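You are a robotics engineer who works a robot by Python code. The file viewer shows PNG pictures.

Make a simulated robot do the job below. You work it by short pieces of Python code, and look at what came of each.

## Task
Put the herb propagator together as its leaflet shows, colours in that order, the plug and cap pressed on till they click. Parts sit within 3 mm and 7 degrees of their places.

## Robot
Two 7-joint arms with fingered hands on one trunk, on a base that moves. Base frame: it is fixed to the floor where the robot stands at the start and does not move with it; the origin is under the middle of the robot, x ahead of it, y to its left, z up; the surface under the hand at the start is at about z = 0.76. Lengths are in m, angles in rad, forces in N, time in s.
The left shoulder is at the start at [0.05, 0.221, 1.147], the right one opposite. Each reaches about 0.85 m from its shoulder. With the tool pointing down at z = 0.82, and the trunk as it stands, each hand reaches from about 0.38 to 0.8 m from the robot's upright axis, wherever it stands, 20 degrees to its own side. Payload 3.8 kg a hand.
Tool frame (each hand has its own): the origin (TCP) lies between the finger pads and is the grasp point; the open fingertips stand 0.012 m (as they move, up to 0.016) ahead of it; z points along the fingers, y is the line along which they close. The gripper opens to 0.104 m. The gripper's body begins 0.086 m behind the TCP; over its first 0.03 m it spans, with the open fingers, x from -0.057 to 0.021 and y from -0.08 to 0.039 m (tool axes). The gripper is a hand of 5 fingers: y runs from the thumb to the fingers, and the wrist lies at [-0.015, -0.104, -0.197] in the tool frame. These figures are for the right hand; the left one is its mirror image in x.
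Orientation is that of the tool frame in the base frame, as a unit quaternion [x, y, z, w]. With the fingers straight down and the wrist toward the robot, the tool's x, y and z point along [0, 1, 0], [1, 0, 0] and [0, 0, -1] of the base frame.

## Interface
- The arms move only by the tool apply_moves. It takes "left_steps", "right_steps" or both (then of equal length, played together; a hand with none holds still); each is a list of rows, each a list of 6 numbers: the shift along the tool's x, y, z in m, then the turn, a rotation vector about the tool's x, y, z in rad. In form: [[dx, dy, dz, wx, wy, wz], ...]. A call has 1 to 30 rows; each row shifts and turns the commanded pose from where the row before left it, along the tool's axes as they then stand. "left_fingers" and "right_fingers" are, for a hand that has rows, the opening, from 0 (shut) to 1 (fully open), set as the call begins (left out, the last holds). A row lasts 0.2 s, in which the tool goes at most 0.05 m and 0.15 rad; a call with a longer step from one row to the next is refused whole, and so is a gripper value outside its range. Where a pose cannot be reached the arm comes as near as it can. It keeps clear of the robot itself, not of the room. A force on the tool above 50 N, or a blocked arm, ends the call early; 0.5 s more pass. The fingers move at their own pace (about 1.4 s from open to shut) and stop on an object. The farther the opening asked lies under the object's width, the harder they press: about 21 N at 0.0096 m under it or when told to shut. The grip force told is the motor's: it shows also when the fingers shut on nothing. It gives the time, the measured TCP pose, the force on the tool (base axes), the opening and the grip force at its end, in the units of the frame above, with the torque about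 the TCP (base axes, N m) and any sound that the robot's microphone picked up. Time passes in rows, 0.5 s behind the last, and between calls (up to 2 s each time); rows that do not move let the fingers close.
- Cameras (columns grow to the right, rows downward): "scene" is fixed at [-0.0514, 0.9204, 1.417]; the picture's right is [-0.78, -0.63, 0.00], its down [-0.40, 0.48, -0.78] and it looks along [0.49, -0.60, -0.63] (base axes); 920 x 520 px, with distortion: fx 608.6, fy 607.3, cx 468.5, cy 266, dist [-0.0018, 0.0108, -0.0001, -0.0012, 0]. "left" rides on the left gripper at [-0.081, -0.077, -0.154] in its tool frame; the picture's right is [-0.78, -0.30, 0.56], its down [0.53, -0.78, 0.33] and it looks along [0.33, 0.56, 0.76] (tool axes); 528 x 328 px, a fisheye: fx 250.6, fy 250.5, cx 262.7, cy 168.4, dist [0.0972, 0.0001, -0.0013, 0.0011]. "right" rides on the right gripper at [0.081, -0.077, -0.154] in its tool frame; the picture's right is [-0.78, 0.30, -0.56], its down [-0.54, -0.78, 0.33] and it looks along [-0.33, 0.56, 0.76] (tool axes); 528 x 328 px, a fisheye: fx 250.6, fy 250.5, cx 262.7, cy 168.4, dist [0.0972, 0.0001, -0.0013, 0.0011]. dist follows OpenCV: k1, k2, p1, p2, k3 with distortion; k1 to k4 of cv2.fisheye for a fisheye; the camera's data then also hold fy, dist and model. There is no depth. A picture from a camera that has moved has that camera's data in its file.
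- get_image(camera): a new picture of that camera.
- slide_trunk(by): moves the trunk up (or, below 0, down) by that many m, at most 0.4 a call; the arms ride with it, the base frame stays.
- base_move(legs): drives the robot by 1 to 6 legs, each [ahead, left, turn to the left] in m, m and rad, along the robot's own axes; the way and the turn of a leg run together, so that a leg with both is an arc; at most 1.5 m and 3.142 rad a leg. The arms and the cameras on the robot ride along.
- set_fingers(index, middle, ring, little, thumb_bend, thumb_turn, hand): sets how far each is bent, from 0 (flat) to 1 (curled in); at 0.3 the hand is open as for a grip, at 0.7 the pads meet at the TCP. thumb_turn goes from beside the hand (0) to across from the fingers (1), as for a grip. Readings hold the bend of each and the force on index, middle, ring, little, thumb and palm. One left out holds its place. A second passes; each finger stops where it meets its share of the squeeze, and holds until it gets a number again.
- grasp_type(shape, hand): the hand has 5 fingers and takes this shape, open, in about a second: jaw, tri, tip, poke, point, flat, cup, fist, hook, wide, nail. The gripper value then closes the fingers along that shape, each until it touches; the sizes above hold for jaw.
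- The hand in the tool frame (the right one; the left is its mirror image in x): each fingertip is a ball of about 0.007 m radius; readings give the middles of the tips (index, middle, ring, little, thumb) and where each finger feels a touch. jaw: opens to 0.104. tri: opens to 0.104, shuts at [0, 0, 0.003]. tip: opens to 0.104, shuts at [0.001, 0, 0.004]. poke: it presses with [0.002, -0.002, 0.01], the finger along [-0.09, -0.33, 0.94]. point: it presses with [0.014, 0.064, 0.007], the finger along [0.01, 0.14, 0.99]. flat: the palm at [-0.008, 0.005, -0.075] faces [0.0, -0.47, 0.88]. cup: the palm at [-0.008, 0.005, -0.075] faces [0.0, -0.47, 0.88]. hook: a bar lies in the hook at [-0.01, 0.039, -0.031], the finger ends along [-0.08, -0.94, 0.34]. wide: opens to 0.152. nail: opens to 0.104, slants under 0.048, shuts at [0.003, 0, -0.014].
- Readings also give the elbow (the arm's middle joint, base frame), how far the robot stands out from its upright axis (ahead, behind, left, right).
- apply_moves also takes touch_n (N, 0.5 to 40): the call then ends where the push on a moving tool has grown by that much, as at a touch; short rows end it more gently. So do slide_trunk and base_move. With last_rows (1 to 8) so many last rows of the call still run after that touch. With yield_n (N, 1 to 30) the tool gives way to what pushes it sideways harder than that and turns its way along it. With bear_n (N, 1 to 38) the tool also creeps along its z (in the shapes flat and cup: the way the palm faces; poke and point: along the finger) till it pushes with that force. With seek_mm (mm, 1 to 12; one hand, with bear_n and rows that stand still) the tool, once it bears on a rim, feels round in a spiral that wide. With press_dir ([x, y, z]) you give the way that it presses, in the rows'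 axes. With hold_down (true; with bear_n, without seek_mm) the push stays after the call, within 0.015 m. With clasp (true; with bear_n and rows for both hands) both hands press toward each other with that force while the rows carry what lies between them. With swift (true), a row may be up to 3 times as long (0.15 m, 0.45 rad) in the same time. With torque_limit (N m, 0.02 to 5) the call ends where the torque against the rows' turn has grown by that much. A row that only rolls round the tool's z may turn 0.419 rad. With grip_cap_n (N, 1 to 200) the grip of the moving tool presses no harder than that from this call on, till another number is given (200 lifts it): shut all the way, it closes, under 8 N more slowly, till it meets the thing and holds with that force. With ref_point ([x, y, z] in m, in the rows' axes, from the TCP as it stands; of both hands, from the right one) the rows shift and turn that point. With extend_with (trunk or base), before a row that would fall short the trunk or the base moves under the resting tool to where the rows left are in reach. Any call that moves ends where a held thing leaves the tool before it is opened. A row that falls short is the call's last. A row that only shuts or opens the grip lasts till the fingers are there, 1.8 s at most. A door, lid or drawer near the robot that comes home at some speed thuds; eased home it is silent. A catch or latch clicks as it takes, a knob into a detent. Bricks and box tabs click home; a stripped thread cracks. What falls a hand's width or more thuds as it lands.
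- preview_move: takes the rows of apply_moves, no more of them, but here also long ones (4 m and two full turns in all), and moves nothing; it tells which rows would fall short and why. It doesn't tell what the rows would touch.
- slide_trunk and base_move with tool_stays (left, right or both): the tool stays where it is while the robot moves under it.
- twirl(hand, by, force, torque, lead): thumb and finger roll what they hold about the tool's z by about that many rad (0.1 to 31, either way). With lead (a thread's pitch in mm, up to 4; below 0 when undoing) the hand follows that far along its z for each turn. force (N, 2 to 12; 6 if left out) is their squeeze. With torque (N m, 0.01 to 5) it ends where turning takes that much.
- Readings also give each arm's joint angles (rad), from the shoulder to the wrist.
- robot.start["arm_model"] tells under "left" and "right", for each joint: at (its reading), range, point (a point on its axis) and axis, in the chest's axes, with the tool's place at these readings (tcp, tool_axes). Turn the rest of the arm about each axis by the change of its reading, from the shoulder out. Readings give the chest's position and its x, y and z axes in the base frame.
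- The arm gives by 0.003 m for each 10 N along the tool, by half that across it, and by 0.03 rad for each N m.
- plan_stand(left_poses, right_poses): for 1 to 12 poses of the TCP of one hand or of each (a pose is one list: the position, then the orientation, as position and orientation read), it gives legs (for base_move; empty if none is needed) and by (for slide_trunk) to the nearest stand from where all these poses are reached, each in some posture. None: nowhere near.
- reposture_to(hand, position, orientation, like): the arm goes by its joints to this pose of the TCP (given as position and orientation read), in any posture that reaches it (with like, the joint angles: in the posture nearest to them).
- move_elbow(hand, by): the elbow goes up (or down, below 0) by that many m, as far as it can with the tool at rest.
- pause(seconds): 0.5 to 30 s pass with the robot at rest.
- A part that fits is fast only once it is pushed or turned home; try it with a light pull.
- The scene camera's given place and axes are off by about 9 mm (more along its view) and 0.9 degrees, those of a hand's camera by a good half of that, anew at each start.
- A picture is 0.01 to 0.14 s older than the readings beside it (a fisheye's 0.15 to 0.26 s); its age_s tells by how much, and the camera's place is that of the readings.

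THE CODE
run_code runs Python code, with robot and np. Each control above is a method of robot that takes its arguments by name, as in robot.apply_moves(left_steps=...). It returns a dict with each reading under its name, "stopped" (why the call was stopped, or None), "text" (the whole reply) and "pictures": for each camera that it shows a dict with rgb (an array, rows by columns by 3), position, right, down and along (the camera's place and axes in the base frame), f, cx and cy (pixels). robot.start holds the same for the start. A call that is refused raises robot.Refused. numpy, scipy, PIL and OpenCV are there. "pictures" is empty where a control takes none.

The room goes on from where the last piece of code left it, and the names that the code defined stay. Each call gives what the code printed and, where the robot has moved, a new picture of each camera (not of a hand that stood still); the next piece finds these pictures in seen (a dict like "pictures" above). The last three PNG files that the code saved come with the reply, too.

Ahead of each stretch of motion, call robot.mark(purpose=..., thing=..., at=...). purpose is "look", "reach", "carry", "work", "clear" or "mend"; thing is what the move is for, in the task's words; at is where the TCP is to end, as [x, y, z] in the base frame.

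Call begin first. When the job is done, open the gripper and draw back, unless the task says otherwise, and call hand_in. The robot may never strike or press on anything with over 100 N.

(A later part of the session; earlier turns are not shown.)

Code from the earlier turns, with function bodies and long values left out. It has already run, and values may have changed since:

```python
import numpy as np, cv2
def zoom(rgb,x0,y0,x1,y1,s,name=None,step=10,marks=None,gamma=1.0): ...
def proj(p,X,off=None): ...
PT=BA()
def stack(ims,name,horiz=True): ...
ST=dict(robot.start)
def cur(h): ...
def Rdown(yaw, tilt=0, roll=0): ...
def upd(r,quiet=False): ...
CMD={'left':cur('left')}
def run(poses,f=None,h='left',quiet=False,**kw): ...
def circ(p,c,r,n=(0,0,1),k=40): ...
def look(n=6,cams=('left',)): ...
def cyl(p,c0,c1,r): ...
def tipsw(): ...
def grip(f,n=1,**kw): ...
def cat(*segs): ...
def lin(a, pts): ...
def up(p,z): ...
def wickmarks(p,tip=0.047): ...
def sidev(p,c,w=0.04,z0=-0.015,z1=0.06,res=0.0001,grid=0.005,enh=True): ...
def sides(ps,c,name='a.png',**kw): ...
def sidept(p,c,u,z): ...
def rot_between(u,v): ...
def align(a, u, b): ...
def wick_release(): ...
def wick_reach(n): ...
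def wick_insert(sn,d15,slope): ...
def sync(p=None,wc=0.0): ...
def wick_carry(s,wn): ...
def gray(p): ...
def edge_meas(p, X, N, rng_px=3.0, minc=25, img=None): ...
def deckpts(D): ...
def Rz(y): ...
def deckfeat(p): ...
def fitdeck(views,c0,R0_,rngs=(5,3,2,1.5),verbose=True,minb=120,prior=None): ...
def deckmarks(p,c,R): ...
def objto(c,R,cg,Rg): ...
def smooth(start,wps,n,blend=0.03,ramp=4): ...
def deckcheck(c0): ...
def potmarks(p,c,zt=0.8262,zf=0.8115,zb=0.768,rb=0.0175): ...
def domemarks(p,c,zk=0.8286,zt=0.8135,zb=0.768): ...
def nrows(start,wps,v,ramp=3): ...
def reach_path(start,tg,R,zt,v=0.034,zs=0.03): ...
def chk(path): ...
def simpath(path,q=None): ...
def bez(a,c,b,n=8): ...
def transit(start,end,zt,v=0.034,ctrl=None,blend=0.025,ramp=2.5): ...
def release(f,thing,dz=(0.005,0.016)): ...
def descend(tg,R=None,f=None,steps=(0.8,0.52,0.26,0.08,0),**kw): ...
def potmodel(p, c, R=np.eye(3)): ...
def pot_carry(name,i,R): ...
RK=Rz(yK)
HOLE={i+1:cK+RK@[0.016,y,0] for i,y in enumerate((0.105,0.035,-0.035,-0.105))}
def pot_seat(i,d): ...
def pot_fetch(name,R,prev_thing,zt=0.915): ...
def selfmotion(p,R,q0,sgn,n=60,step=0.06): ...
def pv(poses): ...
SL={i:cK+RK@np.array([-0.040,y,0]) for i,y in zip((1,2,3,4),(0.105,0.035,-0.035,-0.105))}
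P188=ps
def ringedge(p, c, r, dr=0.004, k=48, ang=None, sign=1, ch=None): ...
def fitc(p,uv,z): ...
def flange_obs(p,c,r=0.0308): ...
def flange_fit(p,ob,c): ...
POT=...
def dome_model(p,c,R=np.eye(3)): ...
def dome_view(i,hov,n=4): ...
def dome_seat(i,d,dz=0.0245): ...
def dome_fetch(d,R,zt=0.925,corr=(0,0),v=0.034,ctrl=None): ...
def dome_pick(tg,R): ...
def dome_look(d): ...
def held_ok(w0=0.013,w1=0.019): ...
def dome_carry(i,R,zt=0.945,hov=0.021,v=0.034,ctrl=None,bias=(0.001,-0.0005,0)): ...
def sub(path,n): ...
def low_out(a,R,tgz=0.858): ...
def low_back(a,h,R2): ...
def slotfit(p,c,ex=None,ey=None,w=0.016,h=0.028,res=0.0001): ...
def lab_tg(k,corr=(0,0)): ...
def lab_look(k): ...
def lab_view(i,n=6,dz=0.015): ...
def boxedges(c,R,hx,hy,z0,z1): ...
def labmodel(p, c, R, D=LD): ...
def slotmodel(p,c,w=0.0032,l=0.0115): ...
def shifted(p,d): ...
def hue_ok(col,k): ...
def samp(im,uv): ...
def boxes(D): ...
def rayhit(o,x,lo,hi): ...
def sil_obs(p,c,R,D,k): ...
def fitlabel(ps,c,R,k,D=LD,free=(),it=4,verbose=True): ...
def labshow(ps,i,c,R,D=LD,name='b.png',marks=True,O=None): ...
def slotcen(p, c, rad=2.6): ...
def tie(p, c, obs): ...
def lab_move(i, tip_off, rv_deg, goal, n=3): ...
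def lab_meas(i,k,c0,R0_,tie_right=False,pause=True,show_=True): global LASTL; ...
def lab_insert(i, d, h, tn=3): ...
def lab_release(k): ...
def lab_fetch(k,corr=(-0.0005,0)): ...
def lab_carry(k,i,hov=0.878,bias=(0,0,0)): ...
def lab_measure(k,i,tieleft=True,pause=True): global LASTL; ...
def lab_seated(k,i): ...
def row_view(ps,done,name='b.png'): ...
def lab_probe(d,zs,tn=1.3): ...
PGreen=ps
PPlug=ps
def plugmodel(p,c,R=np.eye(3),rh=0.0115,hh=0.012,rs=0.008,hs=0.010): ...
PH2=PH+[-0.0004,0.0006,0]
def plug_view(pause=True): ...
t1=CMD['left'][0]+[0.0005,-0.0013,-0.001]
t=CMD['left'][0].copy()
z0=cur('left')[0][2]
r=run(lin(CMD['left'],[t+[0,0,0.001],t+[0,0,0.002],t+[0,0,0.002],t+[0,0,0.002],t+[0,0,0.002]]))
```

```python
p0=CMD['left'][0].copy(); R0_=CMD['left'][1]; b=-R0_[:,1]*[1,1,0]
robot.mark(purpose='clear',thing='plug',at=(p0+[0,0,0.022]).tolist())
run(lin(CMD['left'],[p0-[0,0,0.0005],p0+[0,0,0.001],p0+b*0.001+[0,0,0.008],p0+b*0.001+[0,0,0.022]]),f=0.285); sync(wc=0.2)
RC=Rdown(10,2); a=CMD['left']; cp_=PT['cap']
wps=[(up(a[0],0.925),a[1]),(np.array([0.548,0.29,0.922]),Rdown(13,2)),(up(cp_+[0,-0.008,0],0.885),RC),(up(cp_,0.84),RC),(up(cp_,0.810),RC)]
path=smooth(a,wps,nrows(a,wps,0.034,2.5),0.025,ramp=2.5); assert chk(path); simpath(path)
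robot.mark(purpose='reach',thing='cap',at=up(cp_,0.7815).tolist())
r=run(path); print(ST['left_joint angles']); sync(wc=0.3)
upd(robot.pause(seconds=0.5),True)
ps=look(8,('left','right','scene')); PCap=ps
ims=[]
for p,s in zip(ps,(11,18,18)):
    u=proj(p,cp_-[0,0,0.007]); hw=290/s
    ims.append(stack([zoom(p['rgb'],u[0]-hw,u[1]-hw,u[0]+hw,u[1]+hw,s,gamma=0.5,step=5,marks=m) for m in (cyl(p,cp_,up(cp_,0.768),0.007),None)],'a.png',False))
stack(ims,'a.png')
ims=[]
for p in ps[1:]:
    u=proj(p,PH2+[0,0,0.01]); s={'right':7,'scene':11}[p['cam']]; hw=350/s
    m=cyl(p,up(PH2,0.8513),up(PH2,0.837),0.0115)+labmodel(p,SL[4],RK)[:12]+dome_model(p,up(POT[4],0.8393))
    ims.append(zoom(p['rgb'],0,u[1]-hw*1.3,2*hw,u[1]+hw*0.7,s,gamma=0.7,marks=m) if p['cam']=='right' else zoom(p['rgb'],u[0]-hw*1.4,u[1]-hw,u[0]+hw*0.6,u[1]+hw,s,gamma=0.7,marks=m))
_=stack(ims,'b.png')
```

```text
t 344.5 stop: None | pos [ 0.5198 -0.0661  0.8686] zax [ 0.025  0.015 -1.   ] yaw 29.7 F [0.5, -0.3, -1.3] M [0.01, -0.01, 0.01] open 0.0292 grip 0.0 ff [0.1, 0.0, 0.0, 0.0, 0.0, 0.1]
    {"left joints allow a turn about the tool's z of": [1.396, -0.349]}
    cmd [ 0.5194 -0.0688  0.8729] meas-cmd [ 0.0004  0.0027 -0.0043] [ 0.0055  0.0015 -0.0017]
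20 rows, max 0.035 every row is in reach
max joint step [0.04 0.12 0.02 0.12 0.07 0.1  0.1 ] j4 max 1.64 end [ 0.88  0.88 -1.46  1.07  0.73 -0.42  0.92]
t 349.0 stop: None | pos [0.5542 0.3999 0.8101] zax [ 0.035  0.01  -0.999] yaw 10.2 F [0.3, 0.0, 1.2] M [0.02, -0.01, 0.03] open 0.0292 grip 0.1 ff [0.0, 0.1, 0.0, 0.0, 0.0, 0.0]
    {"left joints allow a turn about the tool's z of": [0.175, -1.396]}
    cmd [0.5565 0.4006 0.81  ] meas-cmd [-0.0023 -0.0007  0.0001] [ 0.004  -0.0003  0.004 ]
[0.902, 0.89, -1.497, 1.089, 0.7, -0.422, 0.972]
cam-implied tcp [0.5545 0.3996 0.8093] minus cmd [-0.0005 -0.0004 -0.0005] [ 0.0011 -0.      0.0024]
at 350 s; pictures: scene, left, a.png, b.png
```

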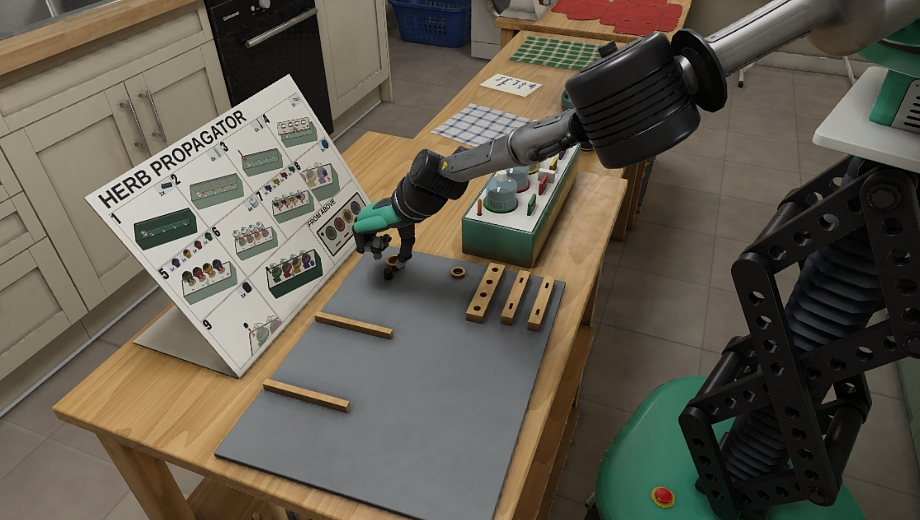

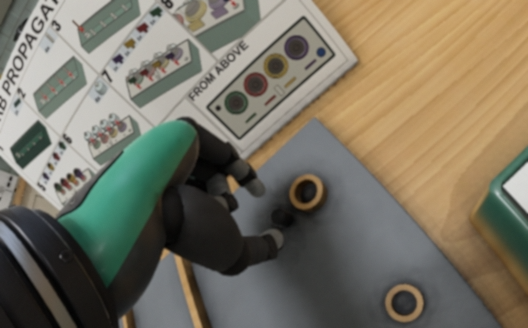

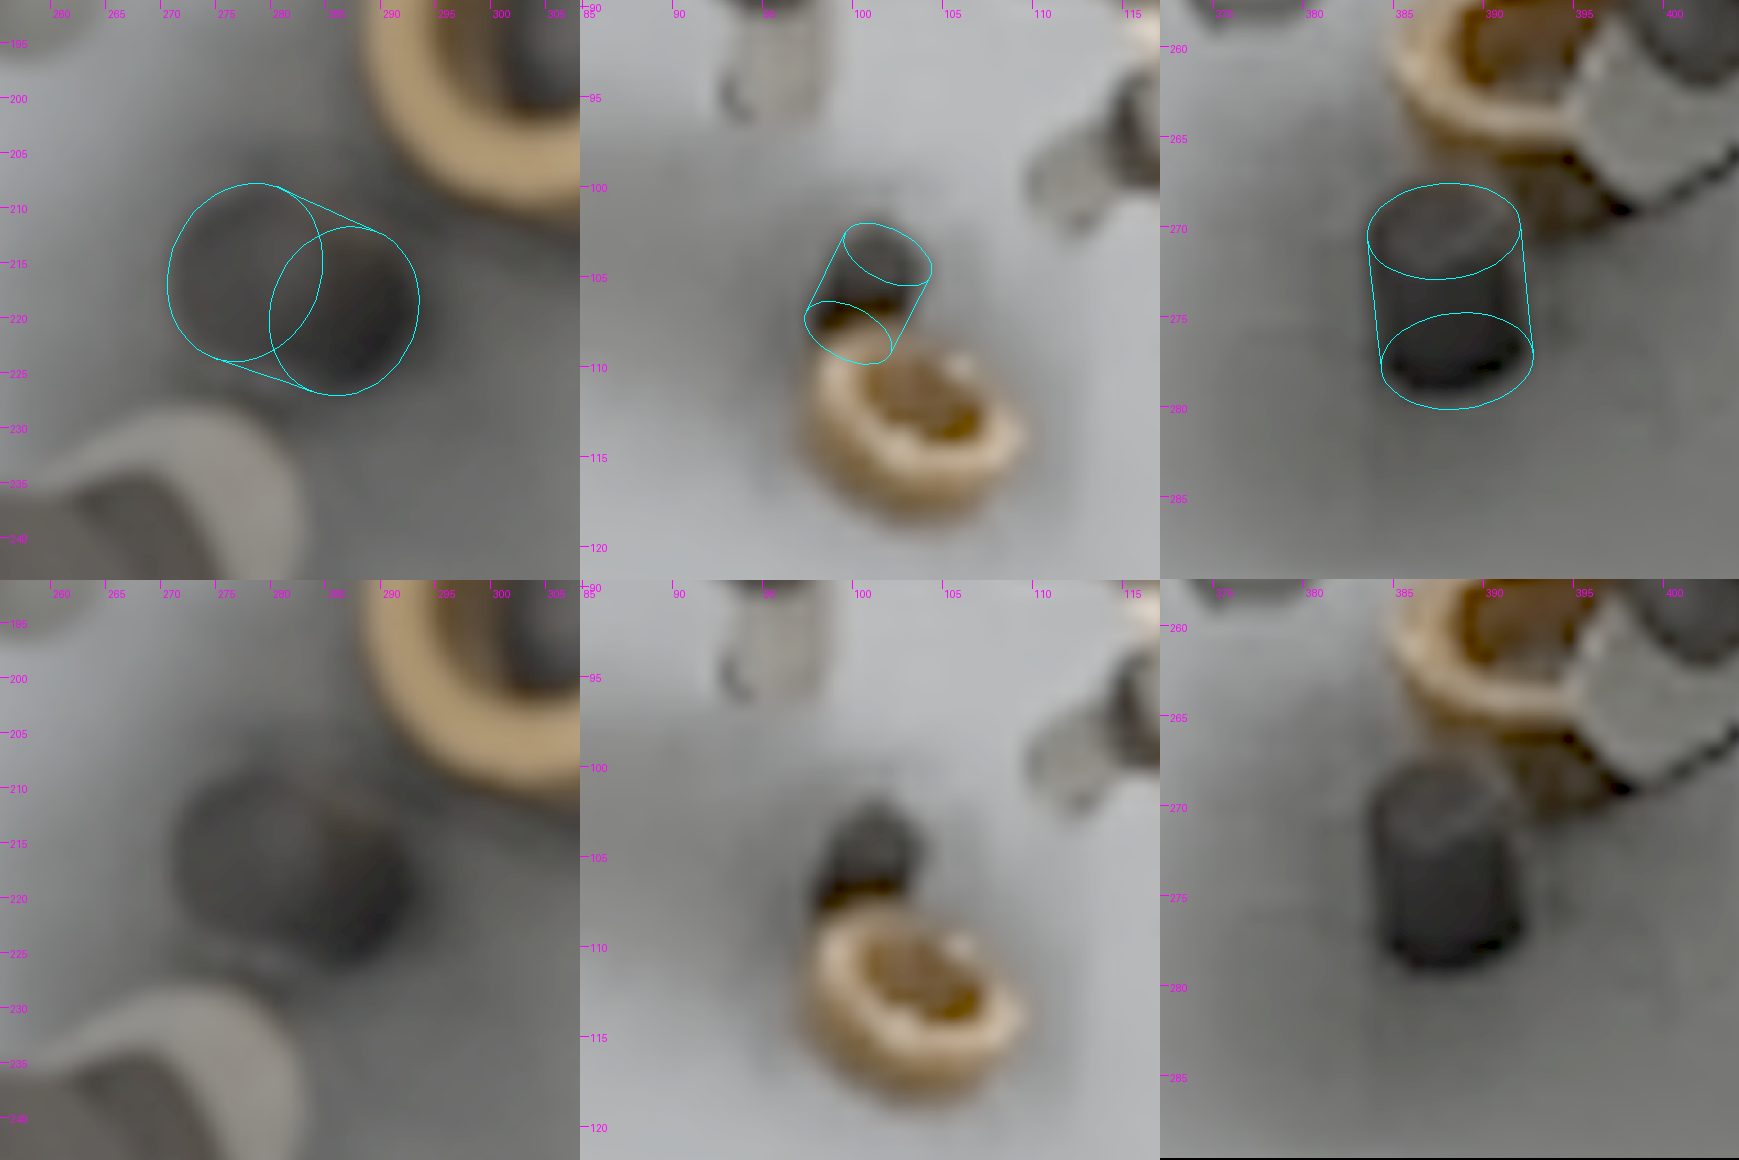

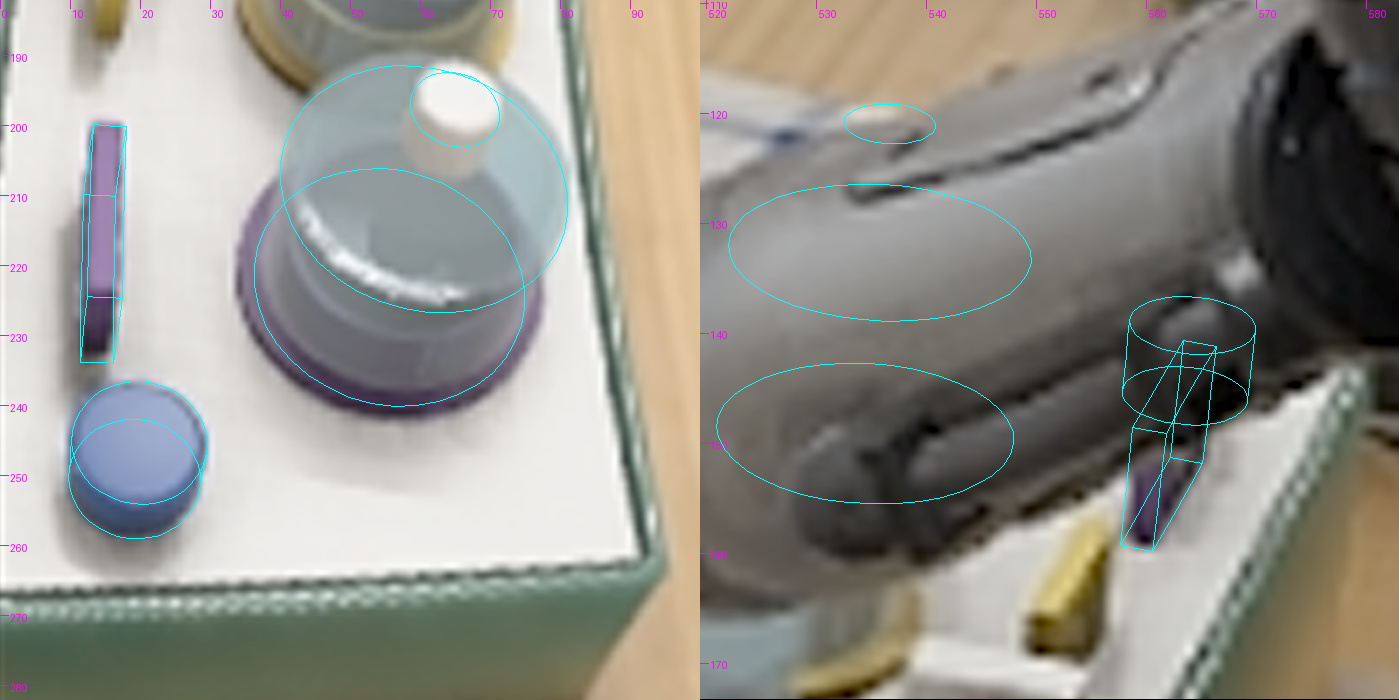

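```python
ims=[]
for p in (PPlug[1],PCap[1]):
    ims.append(zoom(p['rgb'],0,160,95,270,9,gamma=0.7,marks=dome_model(p,up(POT[4],0.8393))+[circ(p,POT[4],0.0308)]))
stack(ims,'a.png')
def knobfit(p,c):
    uv,w=ringedge(p,up(c,0.900),0.008,dr=0.004,sign=-1,ch=lambda im:im.min(2)); return fitc(p,uv[w>0.4*np.median(w)],0.900)
for nm,P in (('before',PPlug),('now',PCap)):
    p=P[1]
    for i in (1,2,3,4):
        a_,s_=knobfit(p,POT[i]); f_,s2,n_=flange_fit(p,flange_obs(p,POT[i]),POT[i])
        print(nm,i,'knob',((a_[:2]-HOLE[i][:2])*1e3).round(1),round(a_[2]*1e3,1),'flange',((f_[:2]-HOLE[i][:2])*1e3).round(1),round(s2*1e3,2))
```

```text
before 1 knob [ 0.1 -1.7] 7.7 flange [-0.2 -0.5] 0.66
before 2 knob [-0.6 -0.3] 7.6 flange [-0.5 -0. ] 1.33
before 3 knob [0.3 1.5] 7.5 flange [-0.4  1.4] 0.53
before 4 knob [-1.  -0.4] 7.5 flange [-0.7  0.6] 0.22
now 1 knob [ 0.2 -2.4] 7.8 flange [-0.2 -0.7] 0.69
now 2 knob [-0.6 -0.8] 7.6 flange [-0.4 -0.5] 0.98
now 3 knob [0.3 1. ] 7.6 flange [-0.4  1.2] 0.59
now 4 knob [0.2 2.3] 7.5 flange [-0.1  1.7] 0.19
at 350 s; pictures: a.png
```

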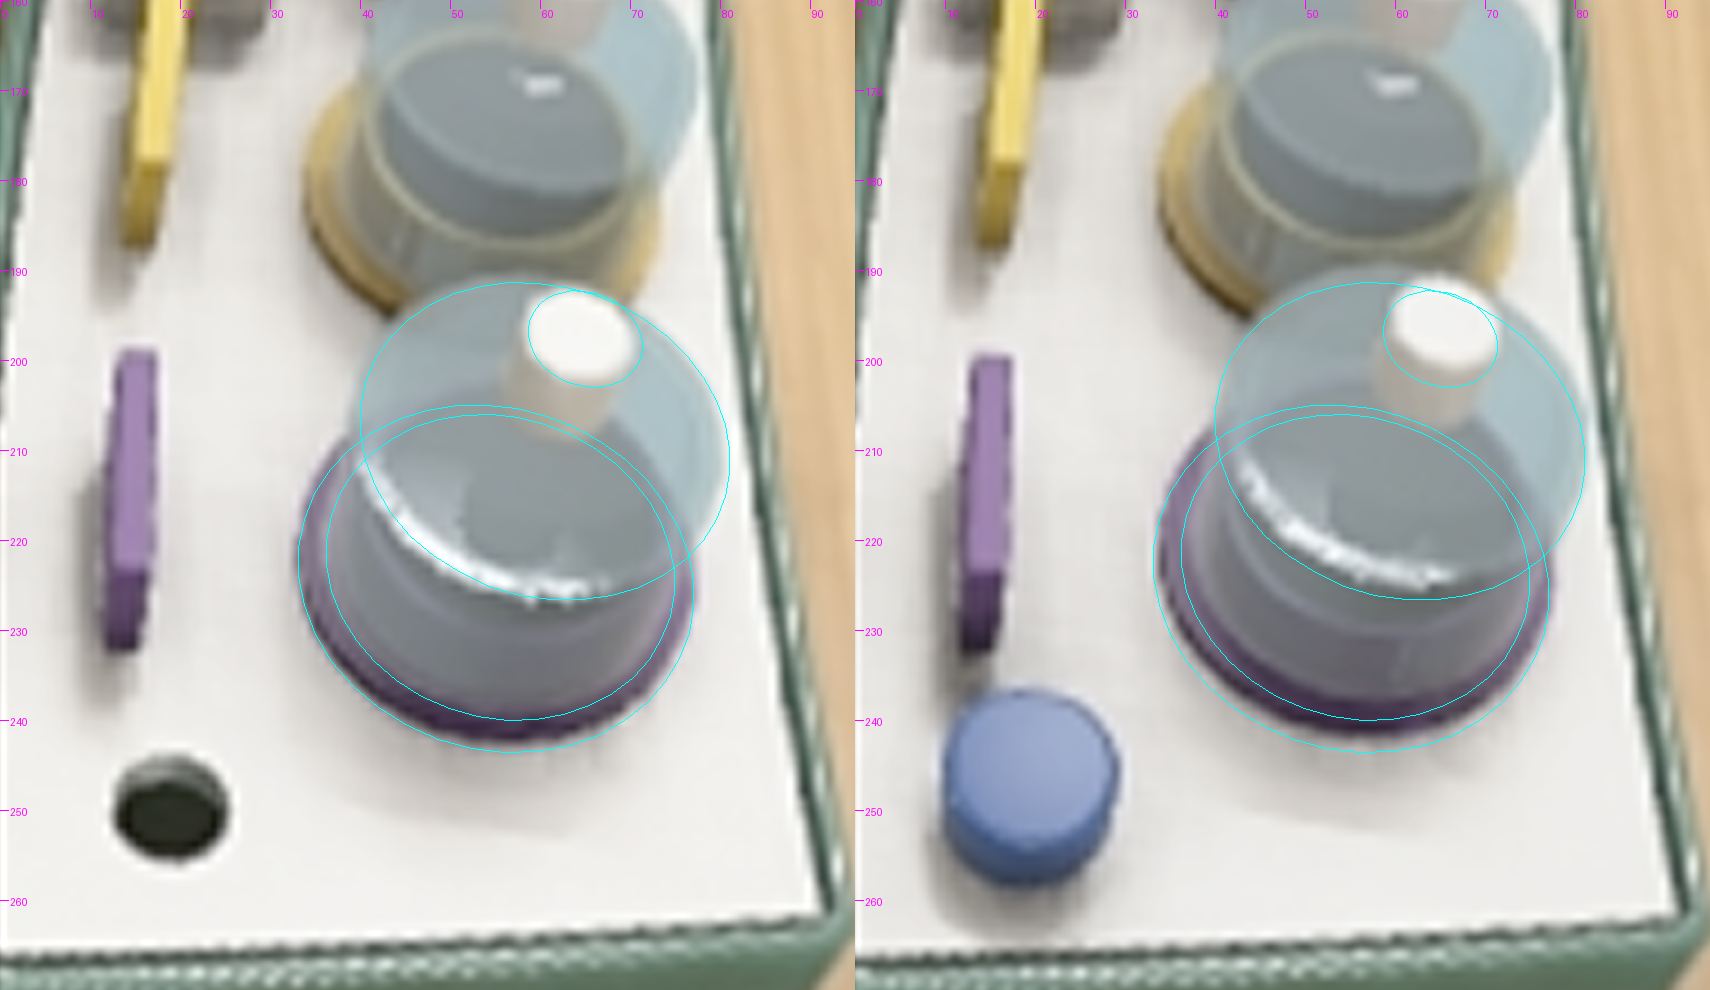

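```python
sync(wc=0.2)
tg=np.array([0.5567,0.4008,0.7815])
r=descend(tg,RC); assert r['stopped'] is None
r=grip(0.0,grip_cap_n=13); print(ST['left_fingertips']); held_ok(0.011,0.017)
ps=look(6,('left','right','scene')); ims=[]
for p,s in zip(ps,(9,14,14)):
    u=proj(p,cp_-[0,0,0.005]); hw=290/s
    ims.append(zoom(p['rgb'],u[0]-hw,u[1]-hw,u[0]+hw,u[1]+hw,s,gamma=0.45,step=5,marks=cyl(p,cp_,up(cp_,0.768),0.007)[:1]))
stack(ims,'a.png')
STEM=np.array([0.4970,0.2351,0.8676])
_=sides([PPlug[0],PGreen[0],P188[0],PCap[1],PCap[2]],up(STEM,0.8363),'b.png',w=0.03,z0=-0.005,z1=0.045,res=0.00009)
```

```text
t 350.8 stop: None | pos [0.557  0.4007 0.7823] zax [ 0.041  0.002 -0.999] yaw 9.7 F [-1.2, 0.0, 1.6] M [-0.01, 0.06, -0.03] open 0.0294 grip 0.0 ff [0.0, 0.0, 0.1, 0.0, 1.4, 0.0]
    {'left_touch': [None, None, None, None, [-0.0026, -0.0257, 0.0127]], "left joints allow a turn about the tool's z of": [0.0, -1.222]}
    cmd [0.5567 0.4008 0.7815] meas-cmd [ 0.0003 -0.0001  0.0008] [-0.0038 -0.0066 -0.0061]
t 352.3 stop: None | pos [0.5579 0.4018 0.7815] zax [ 0.042  0.004 -0.999] yaw 9.7 F [0.2, -0.4, -1.1] M [0.0, -0.01, 0.01] open 0.0094 grip 12.8 ff [11.9, 0.0, 0.1, 0.0, 11.7, 0.0]
    {'left_mean force': [0.1, 0.16, 0.72], 'left_touch': [[-0.0005, 0.0049, 0.0022], None, None, None, [-0.0008, -0.0086, 0.002]], "left joints allow a turn about the tool's z of": [0.0, -1.222]}
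    cmd [0.5567 0.4008 0.7815] meas-cmd [0.0012 0.001  0.    ] [-0.0023 -0.0079 -0.0061]
[[-0.0011, 0.0089, 0.0039], [0.0091, -0.0043, -0.052], [0.0249, -0.0069, -0.0597], [0.0361, -0.0086, -0.0663], [-0.0004, -0.0148, 0.0018]]
cam-implied tcp [0.5581 0.401  0.7822] minus cmd [0.0014 0.0002 0.0007] [-0.0029 -0.0058 -0.0044]
at 352 s; pictures: scene, left, a.png, b.png
```

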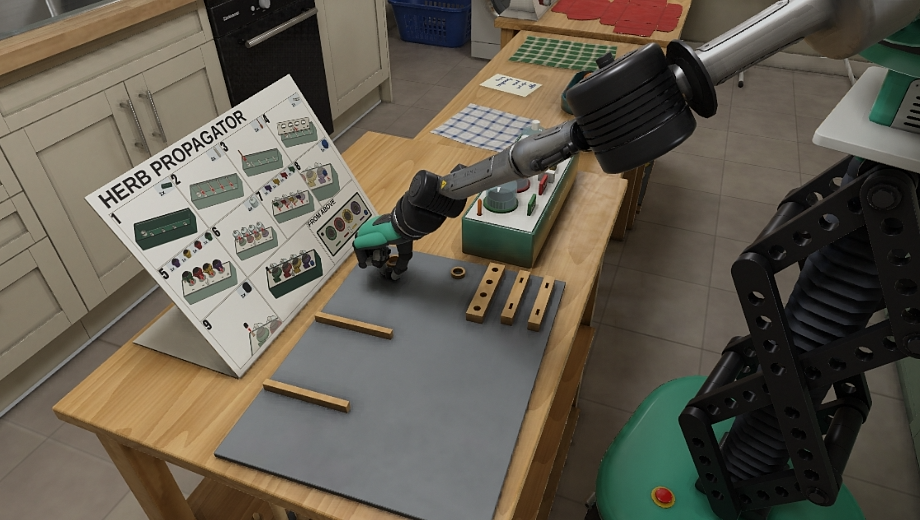

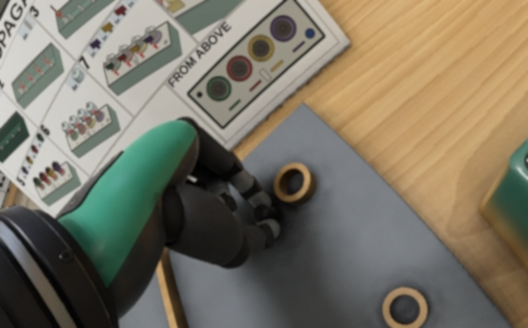

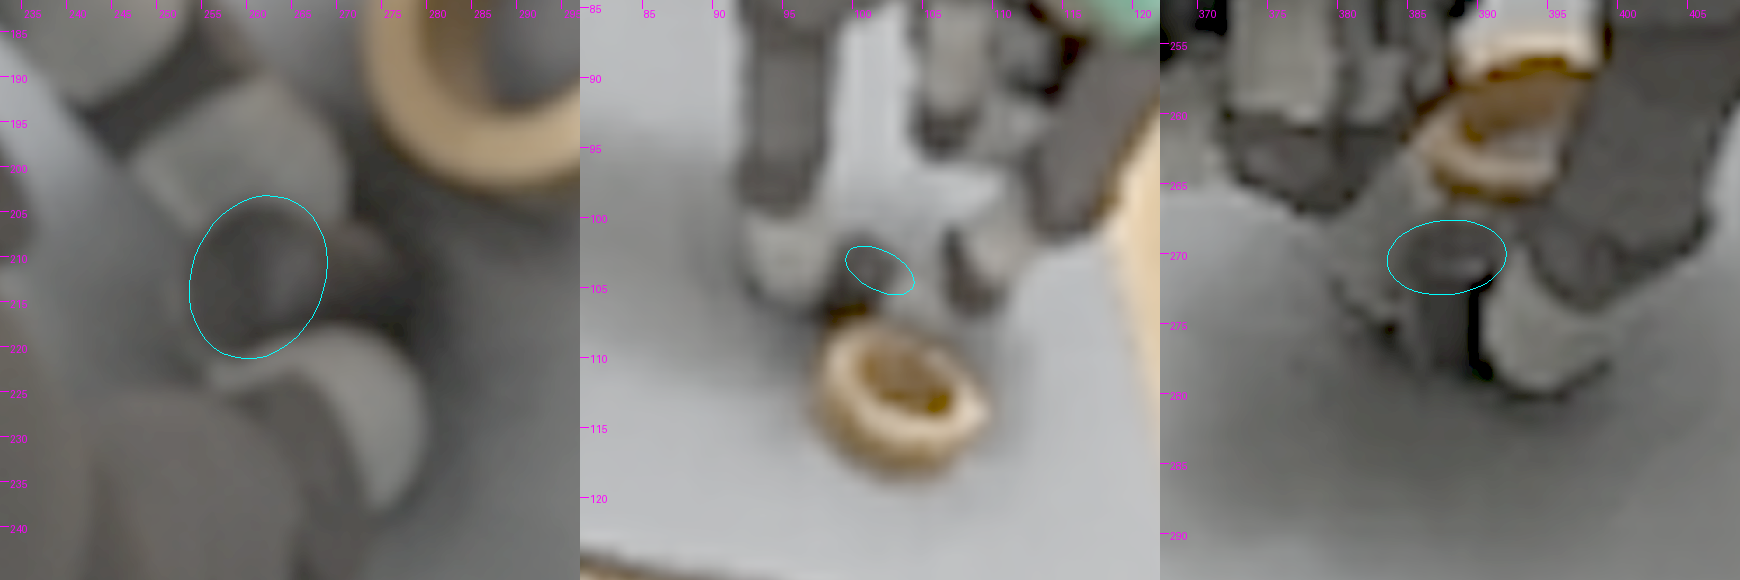

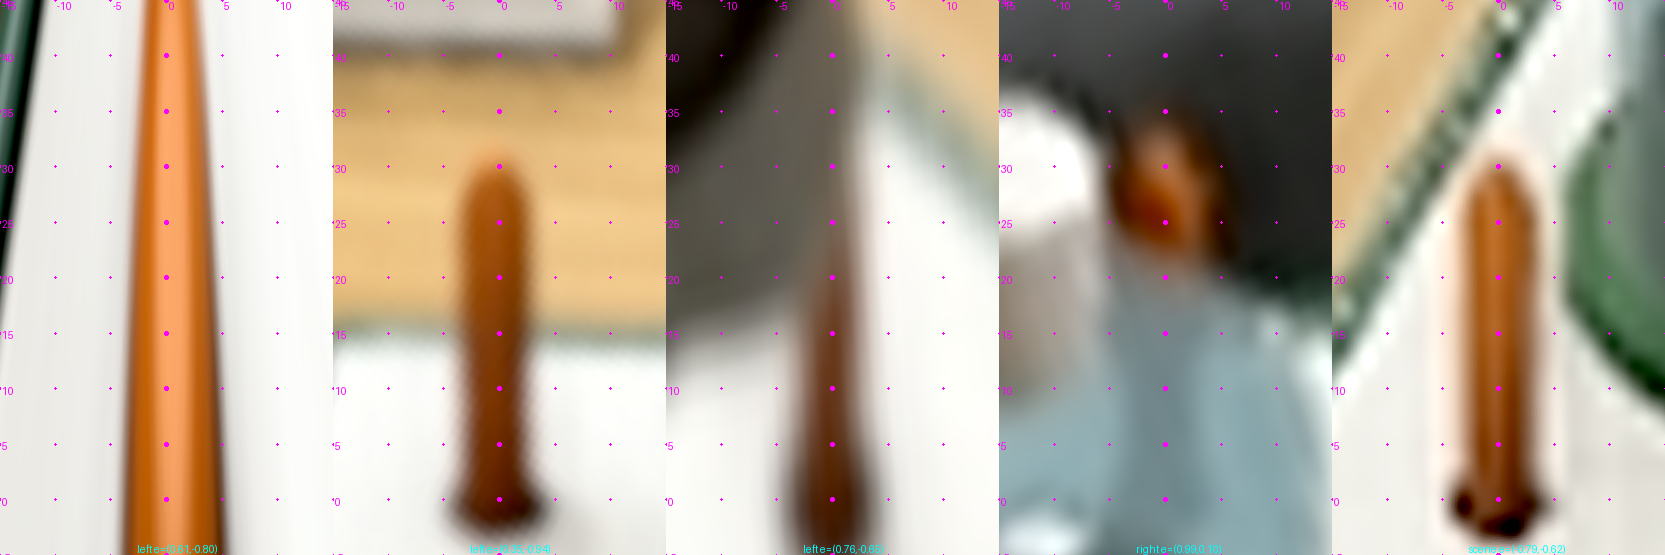

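```python
RT_=Rdown(-3,2.2); sync(wc=0.3); p0,R0_=CMD['left']
tc=np.array([x for x in ST['left_touch'] if x is not None]).mean(0)
h=up(STEM,0.8668+(p0[2]-0.7685)+0.005)-(RT_@tc)*[1,1,0]
wps=[(up(p0,0.86),R0_),(np.array([0.535,0.335,0.898]),Rdown(5,2.2)),(up(h,0.900),RT_),(h,RT_)]
path=smooth(CMD['left'],wps,min(30,nrows(CMD['left'],wps,0.028,4)),0.02,ramp=4); assert chk(path); simpath(path)
robot.mark(purpose='carry',thing='cap',at=(h-[0,0,0.016]).tolist())
run(path); print(ST['left_fingertips'],ST['left_joint angles'])
def cap_view(pause=True):
    if pause: upd(robot.pause(seconds=0.5),True)
    ps=look(8,('left','right','scene')); ims=[]
    for p,s in zip(ps,(8,12,12)):
        u=proj(p,STEM+[0,0,0.002]); hw=290/s
        ims.append(zoom(p['rgb'],u[0]-hw,u[1]-hw*1.1,u[0]+hw,u[1]+hw*1.1,s,gamma=0.5,step=5))
    stack(ims,'b.png'); sides(ps,STEM,'a.png',w=0.044,z0=-0.036,z1=0.03,res=0.00008); return ps
ps=cap_view()
```

```text
14 rows, max 0.027 every row is in reach
max joint step [0.03 0.06 0.01 0.11 0.04 0.06 0.03] j4 max 1.75 end [ 0.94  1.01 -1.48  1.73  0.47 -0.76  1.14]
t 355.4 stop: None | pos [0.4981 0.236  0.8853] zax [ 0.032 -0.005 -0.999] yaw -2.9 F [1.0, -0.7, 0.2] M [0.0, 0.01, -0.01] open 0.0089 grip 12.7 ff [12.0, 0.0, 0.1, 0.0, 11.8, 0.1]
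    {'left_touch': [[-0.0015, 0.0052, 0.0037], None, None, None, [-0.0003, -0.0097, 0.0021]], "left joints allow a turn about the tool's z of": [0.349, -2.967]}
    cmd [0.4988 0.2357 0.885 ] meas-cmd [-0.0007  0.0003  0.0003] [-0.0031  0.0059  0.0014]
[[-0.0011, 0.0089, 0.0039], [0.0082, -0.0014, -0.0593], [0.0257, -0.0048, -0.0654], [0.0368, -0.0067, -0.0705], [-0.0004, -0.0148, 0.0018]] [0.941, 1.007, -1.487, 1.73, 0.478, -0.757, 1.138]
cam-implied tcp [0.499  0.2361 0.8866] minus cmd [0.0002 0.0005 0.0016] [-0.0047  0.006  -0.0011]
at 356 s; pictures: scene, left, b.png, a.png
```

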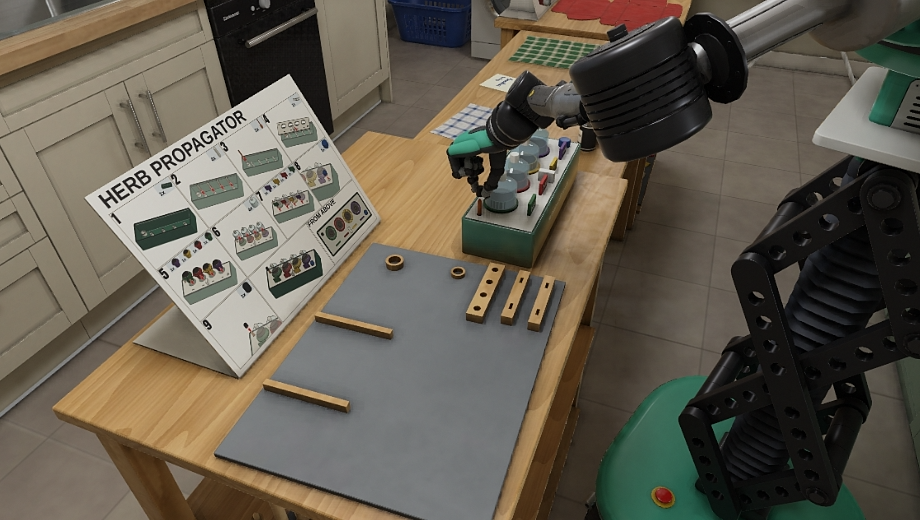

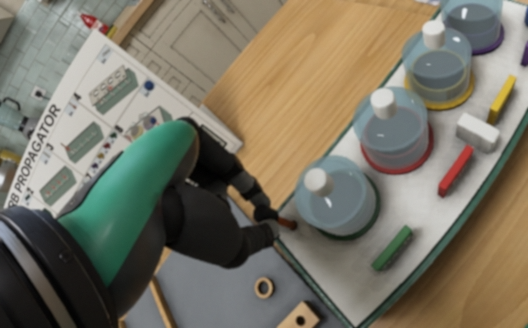

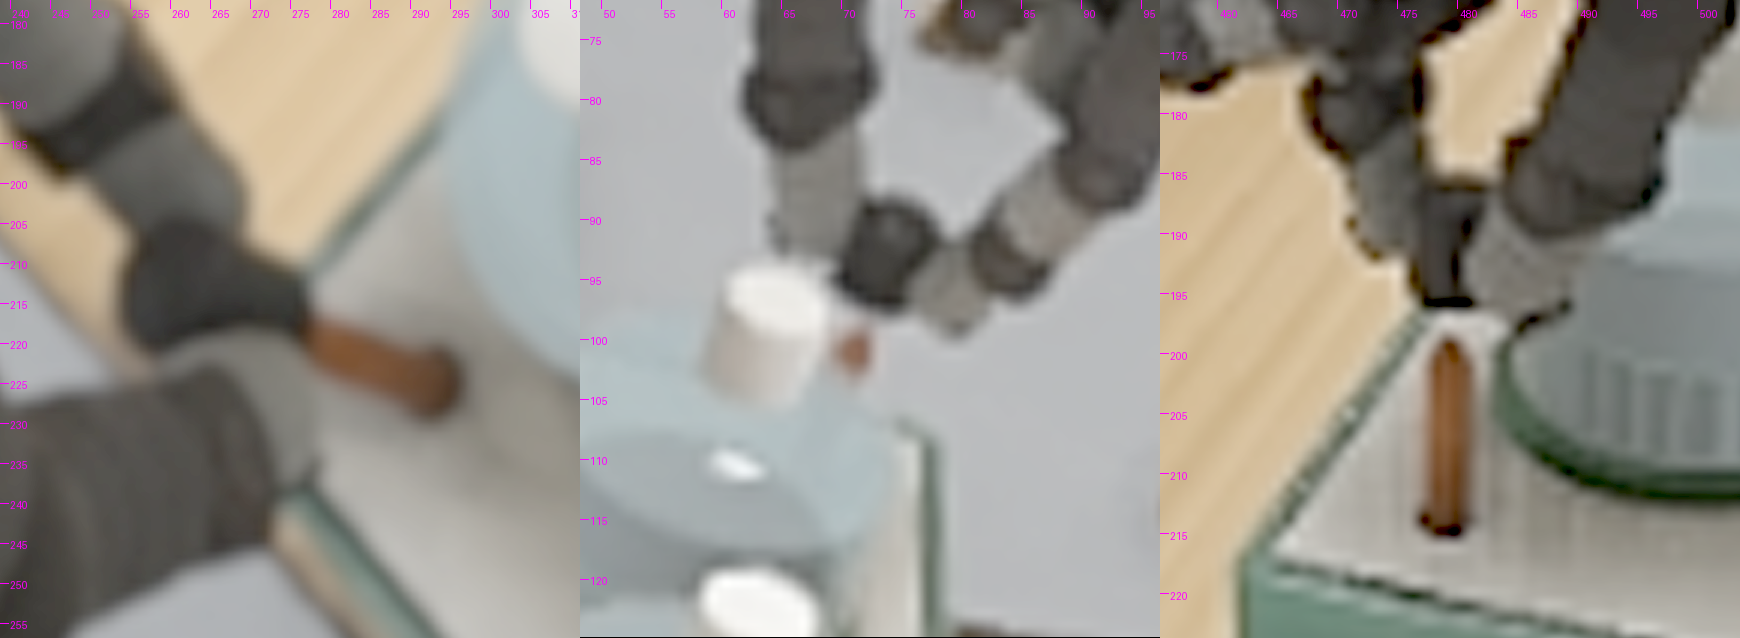

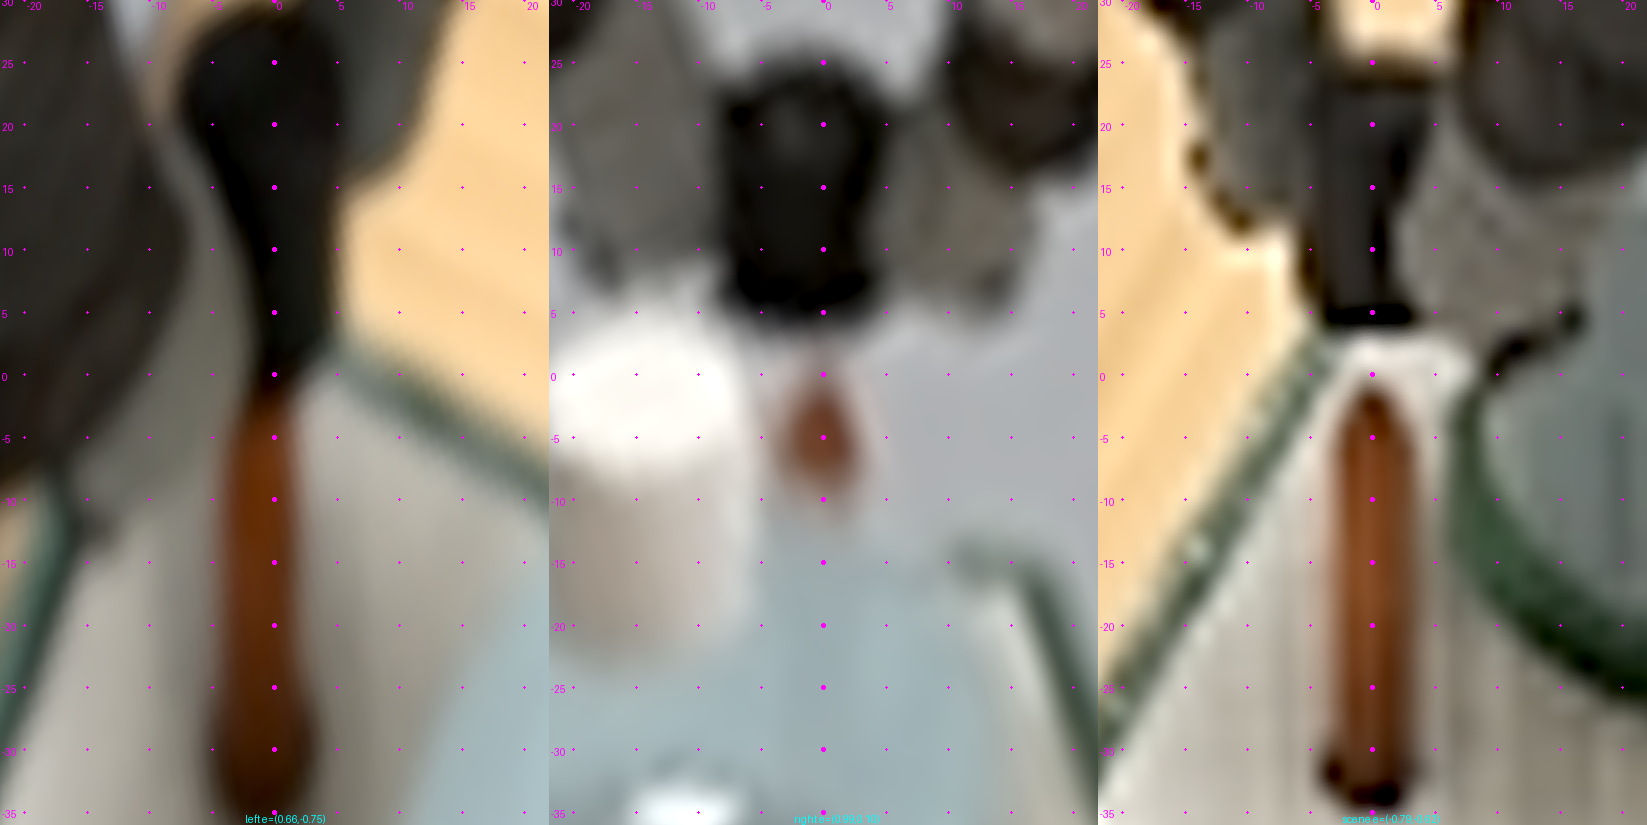

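```python
t1=CMD['left'][0]+[0.001,0.0002,-0.001]; z0=cur('left')[0][2]
r=run(lin(CMD['left'],[t1]+[t1-[0,0,x*1e-3] for x in (2.5,5,7,9,10.5,12,13.5,15,16.5,18,19.5,21)]),touch_n=3.5)
print('sank %.1f'%((z0-cur('left')[0][2])*1e3),r.get('heard'))
ps=cap_view(False)
```

```text
t 359.1 stop: stopped in row 13 (left hand): the force on the tool changed by as much as was asked; the commanded pose now lies on the row's line, as far along as the tool got | pos [0.4993 0.2361 0.8684] zax [ 0.034 -0.007 -0.999] yaw -3.0 F [0.9, 0.5, 2.6] M [0.0, -0.03, -0.01] open 0.0083 grip 13.6 ff [13.0, 0.0, 0.1, 0.1, 12.9, 0.1]
    {'left_touch': [[-0.0004, 0.005, 0.003], None, None, None, [-0.0019, -0.0092, 0.0013]], "left joints allow a turn about the tool's z of": [0.349, -2.618], 'stopped in row 13 (left hand)': "the force on the tool changed by as much as was asked; the commanded pose now lies on the row's line, as far along as the tool got"}
    cmd [0.4993 0.2361 0.8684] meas-cmd [0. 0. 0.] [0. 0. 0.]
sank 17.0 None
cam-implied tcp [0.4995 0.2361 0.8685] minus cmd [ 0.0002 -0.      0.0001] [0.0001 0.0001 0.0014]
at 359 s; pictures: scene, left, b.png, a.png
```

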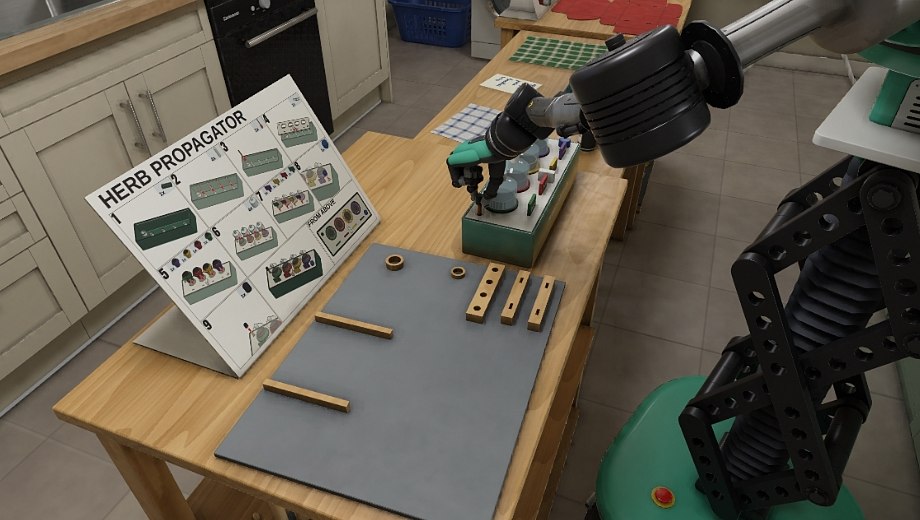

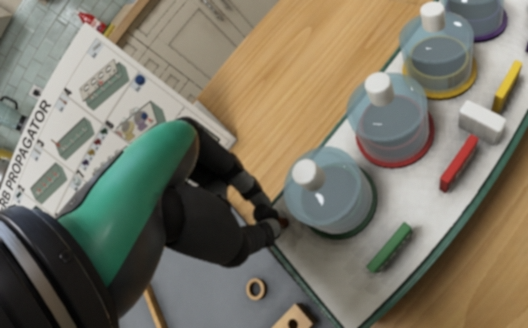

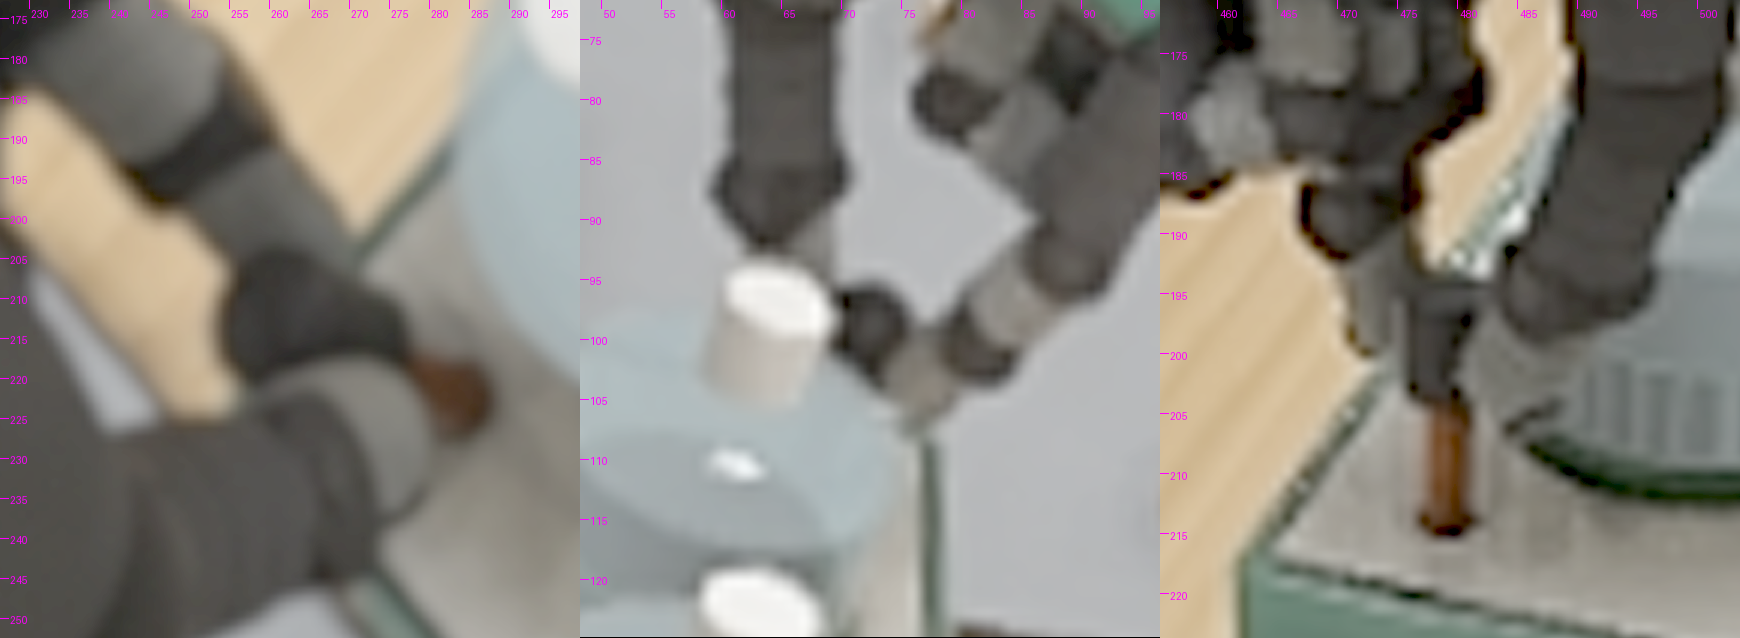

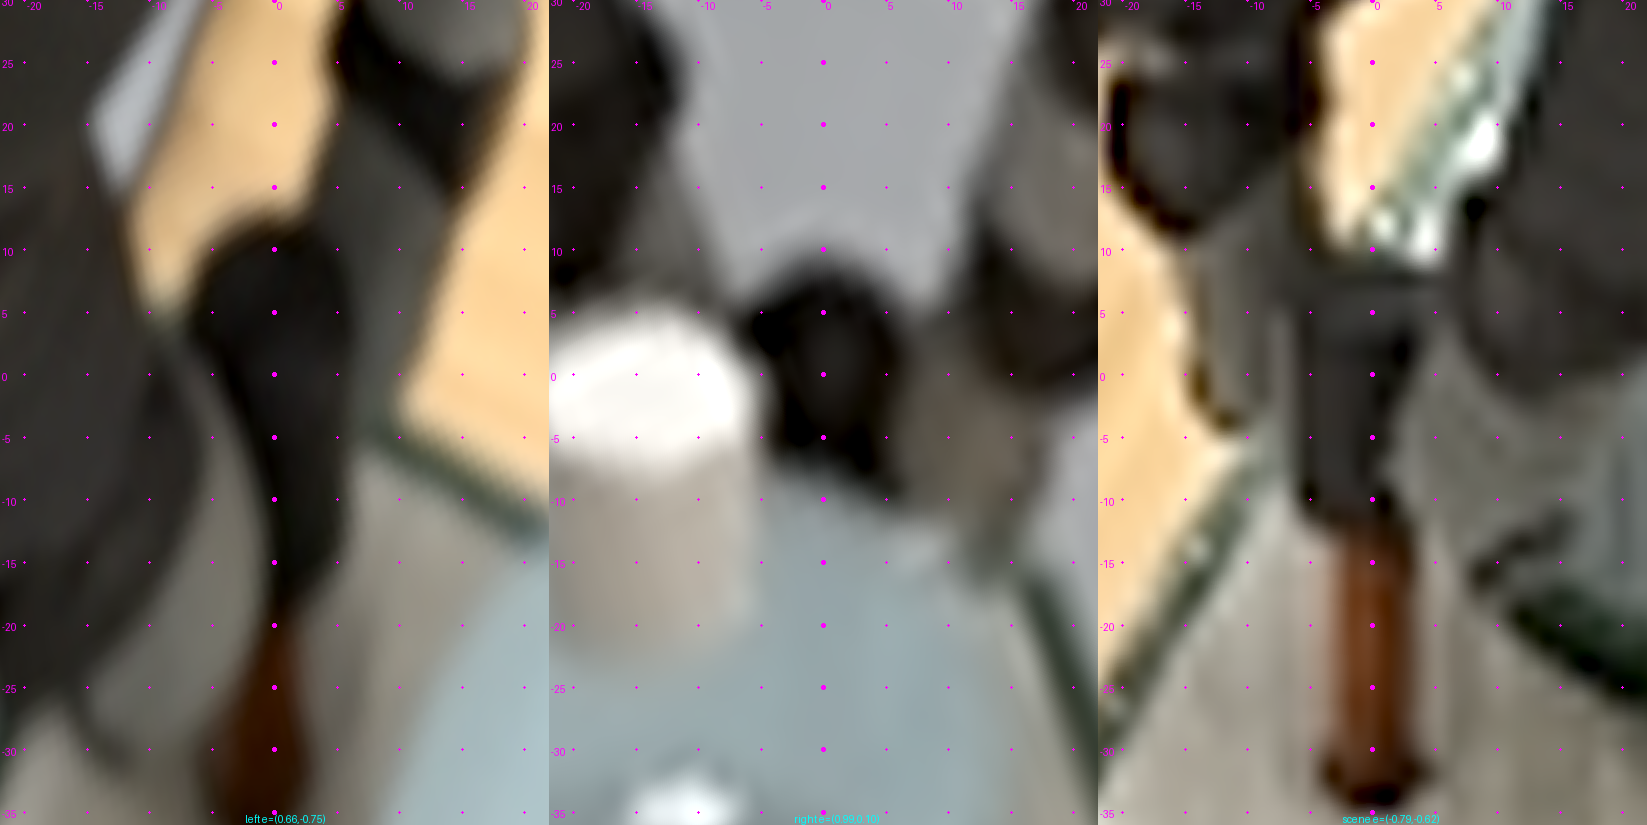

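```python
sync(wc=0.3); t=CMD['left'][0]; z0=cur('left')[0][2]
robot.mark(purpose='work',thing='cap',at=(t-[0,0,0.004]).tolist())
r=run(lin(CMD['left'],[t-[0,0,x*1e-3] for x in np.arange(1.5,15.1,1.5)]),touch_n=18)
print('sank %.1f'%((z0-cur('left')[0][2])*1e3),r.get('heard')); print(ST['left_fingertips'])
ps=cap_view(False)
```

```text
t 361.5 stop: None | pos [0.4998 0.2363 0.8553] zax [ 0.038 -0.008 -0.999] yaw -3.0 F [-0.7, 1.5, 7.1] M [-0.02, 0.01, 0.0] open 0.0063 grip 13.3 ff [9.7, 0.1, 0.0, 0.0, 9.8, 0.0]
    {'left_touch': [[-0.0025, 0.0024, 0.0022], None, None, None, [-0.0018, -0.0052, 0.0006]], "left joints allow a turn about the tool's z of": [0.349, -2.618]}
    cmd [0.4994 0.2361 0.8534] meas-cmd [0.0004 0.0002 0.0019] [-0.0016 -0.0042 -0.0005]
sank 13.1 None
[[-0.0025, 0.0038, 0.0034], [0.0082, -0.0014, -0.0593], [0.0249, -0.0039, -0.0661], [0.0368, -0.0067, -0.0705], [-0.0011, -0.0071, 0.001]]
cam-implied tcp [0.4989 0.2359 0.8573] minus cmd [-0.0005 -0.0002  0.0038] [-0.0016 -0.004   0.0002]
at 362 s; pictures: scene, left, b.png, a.png
```

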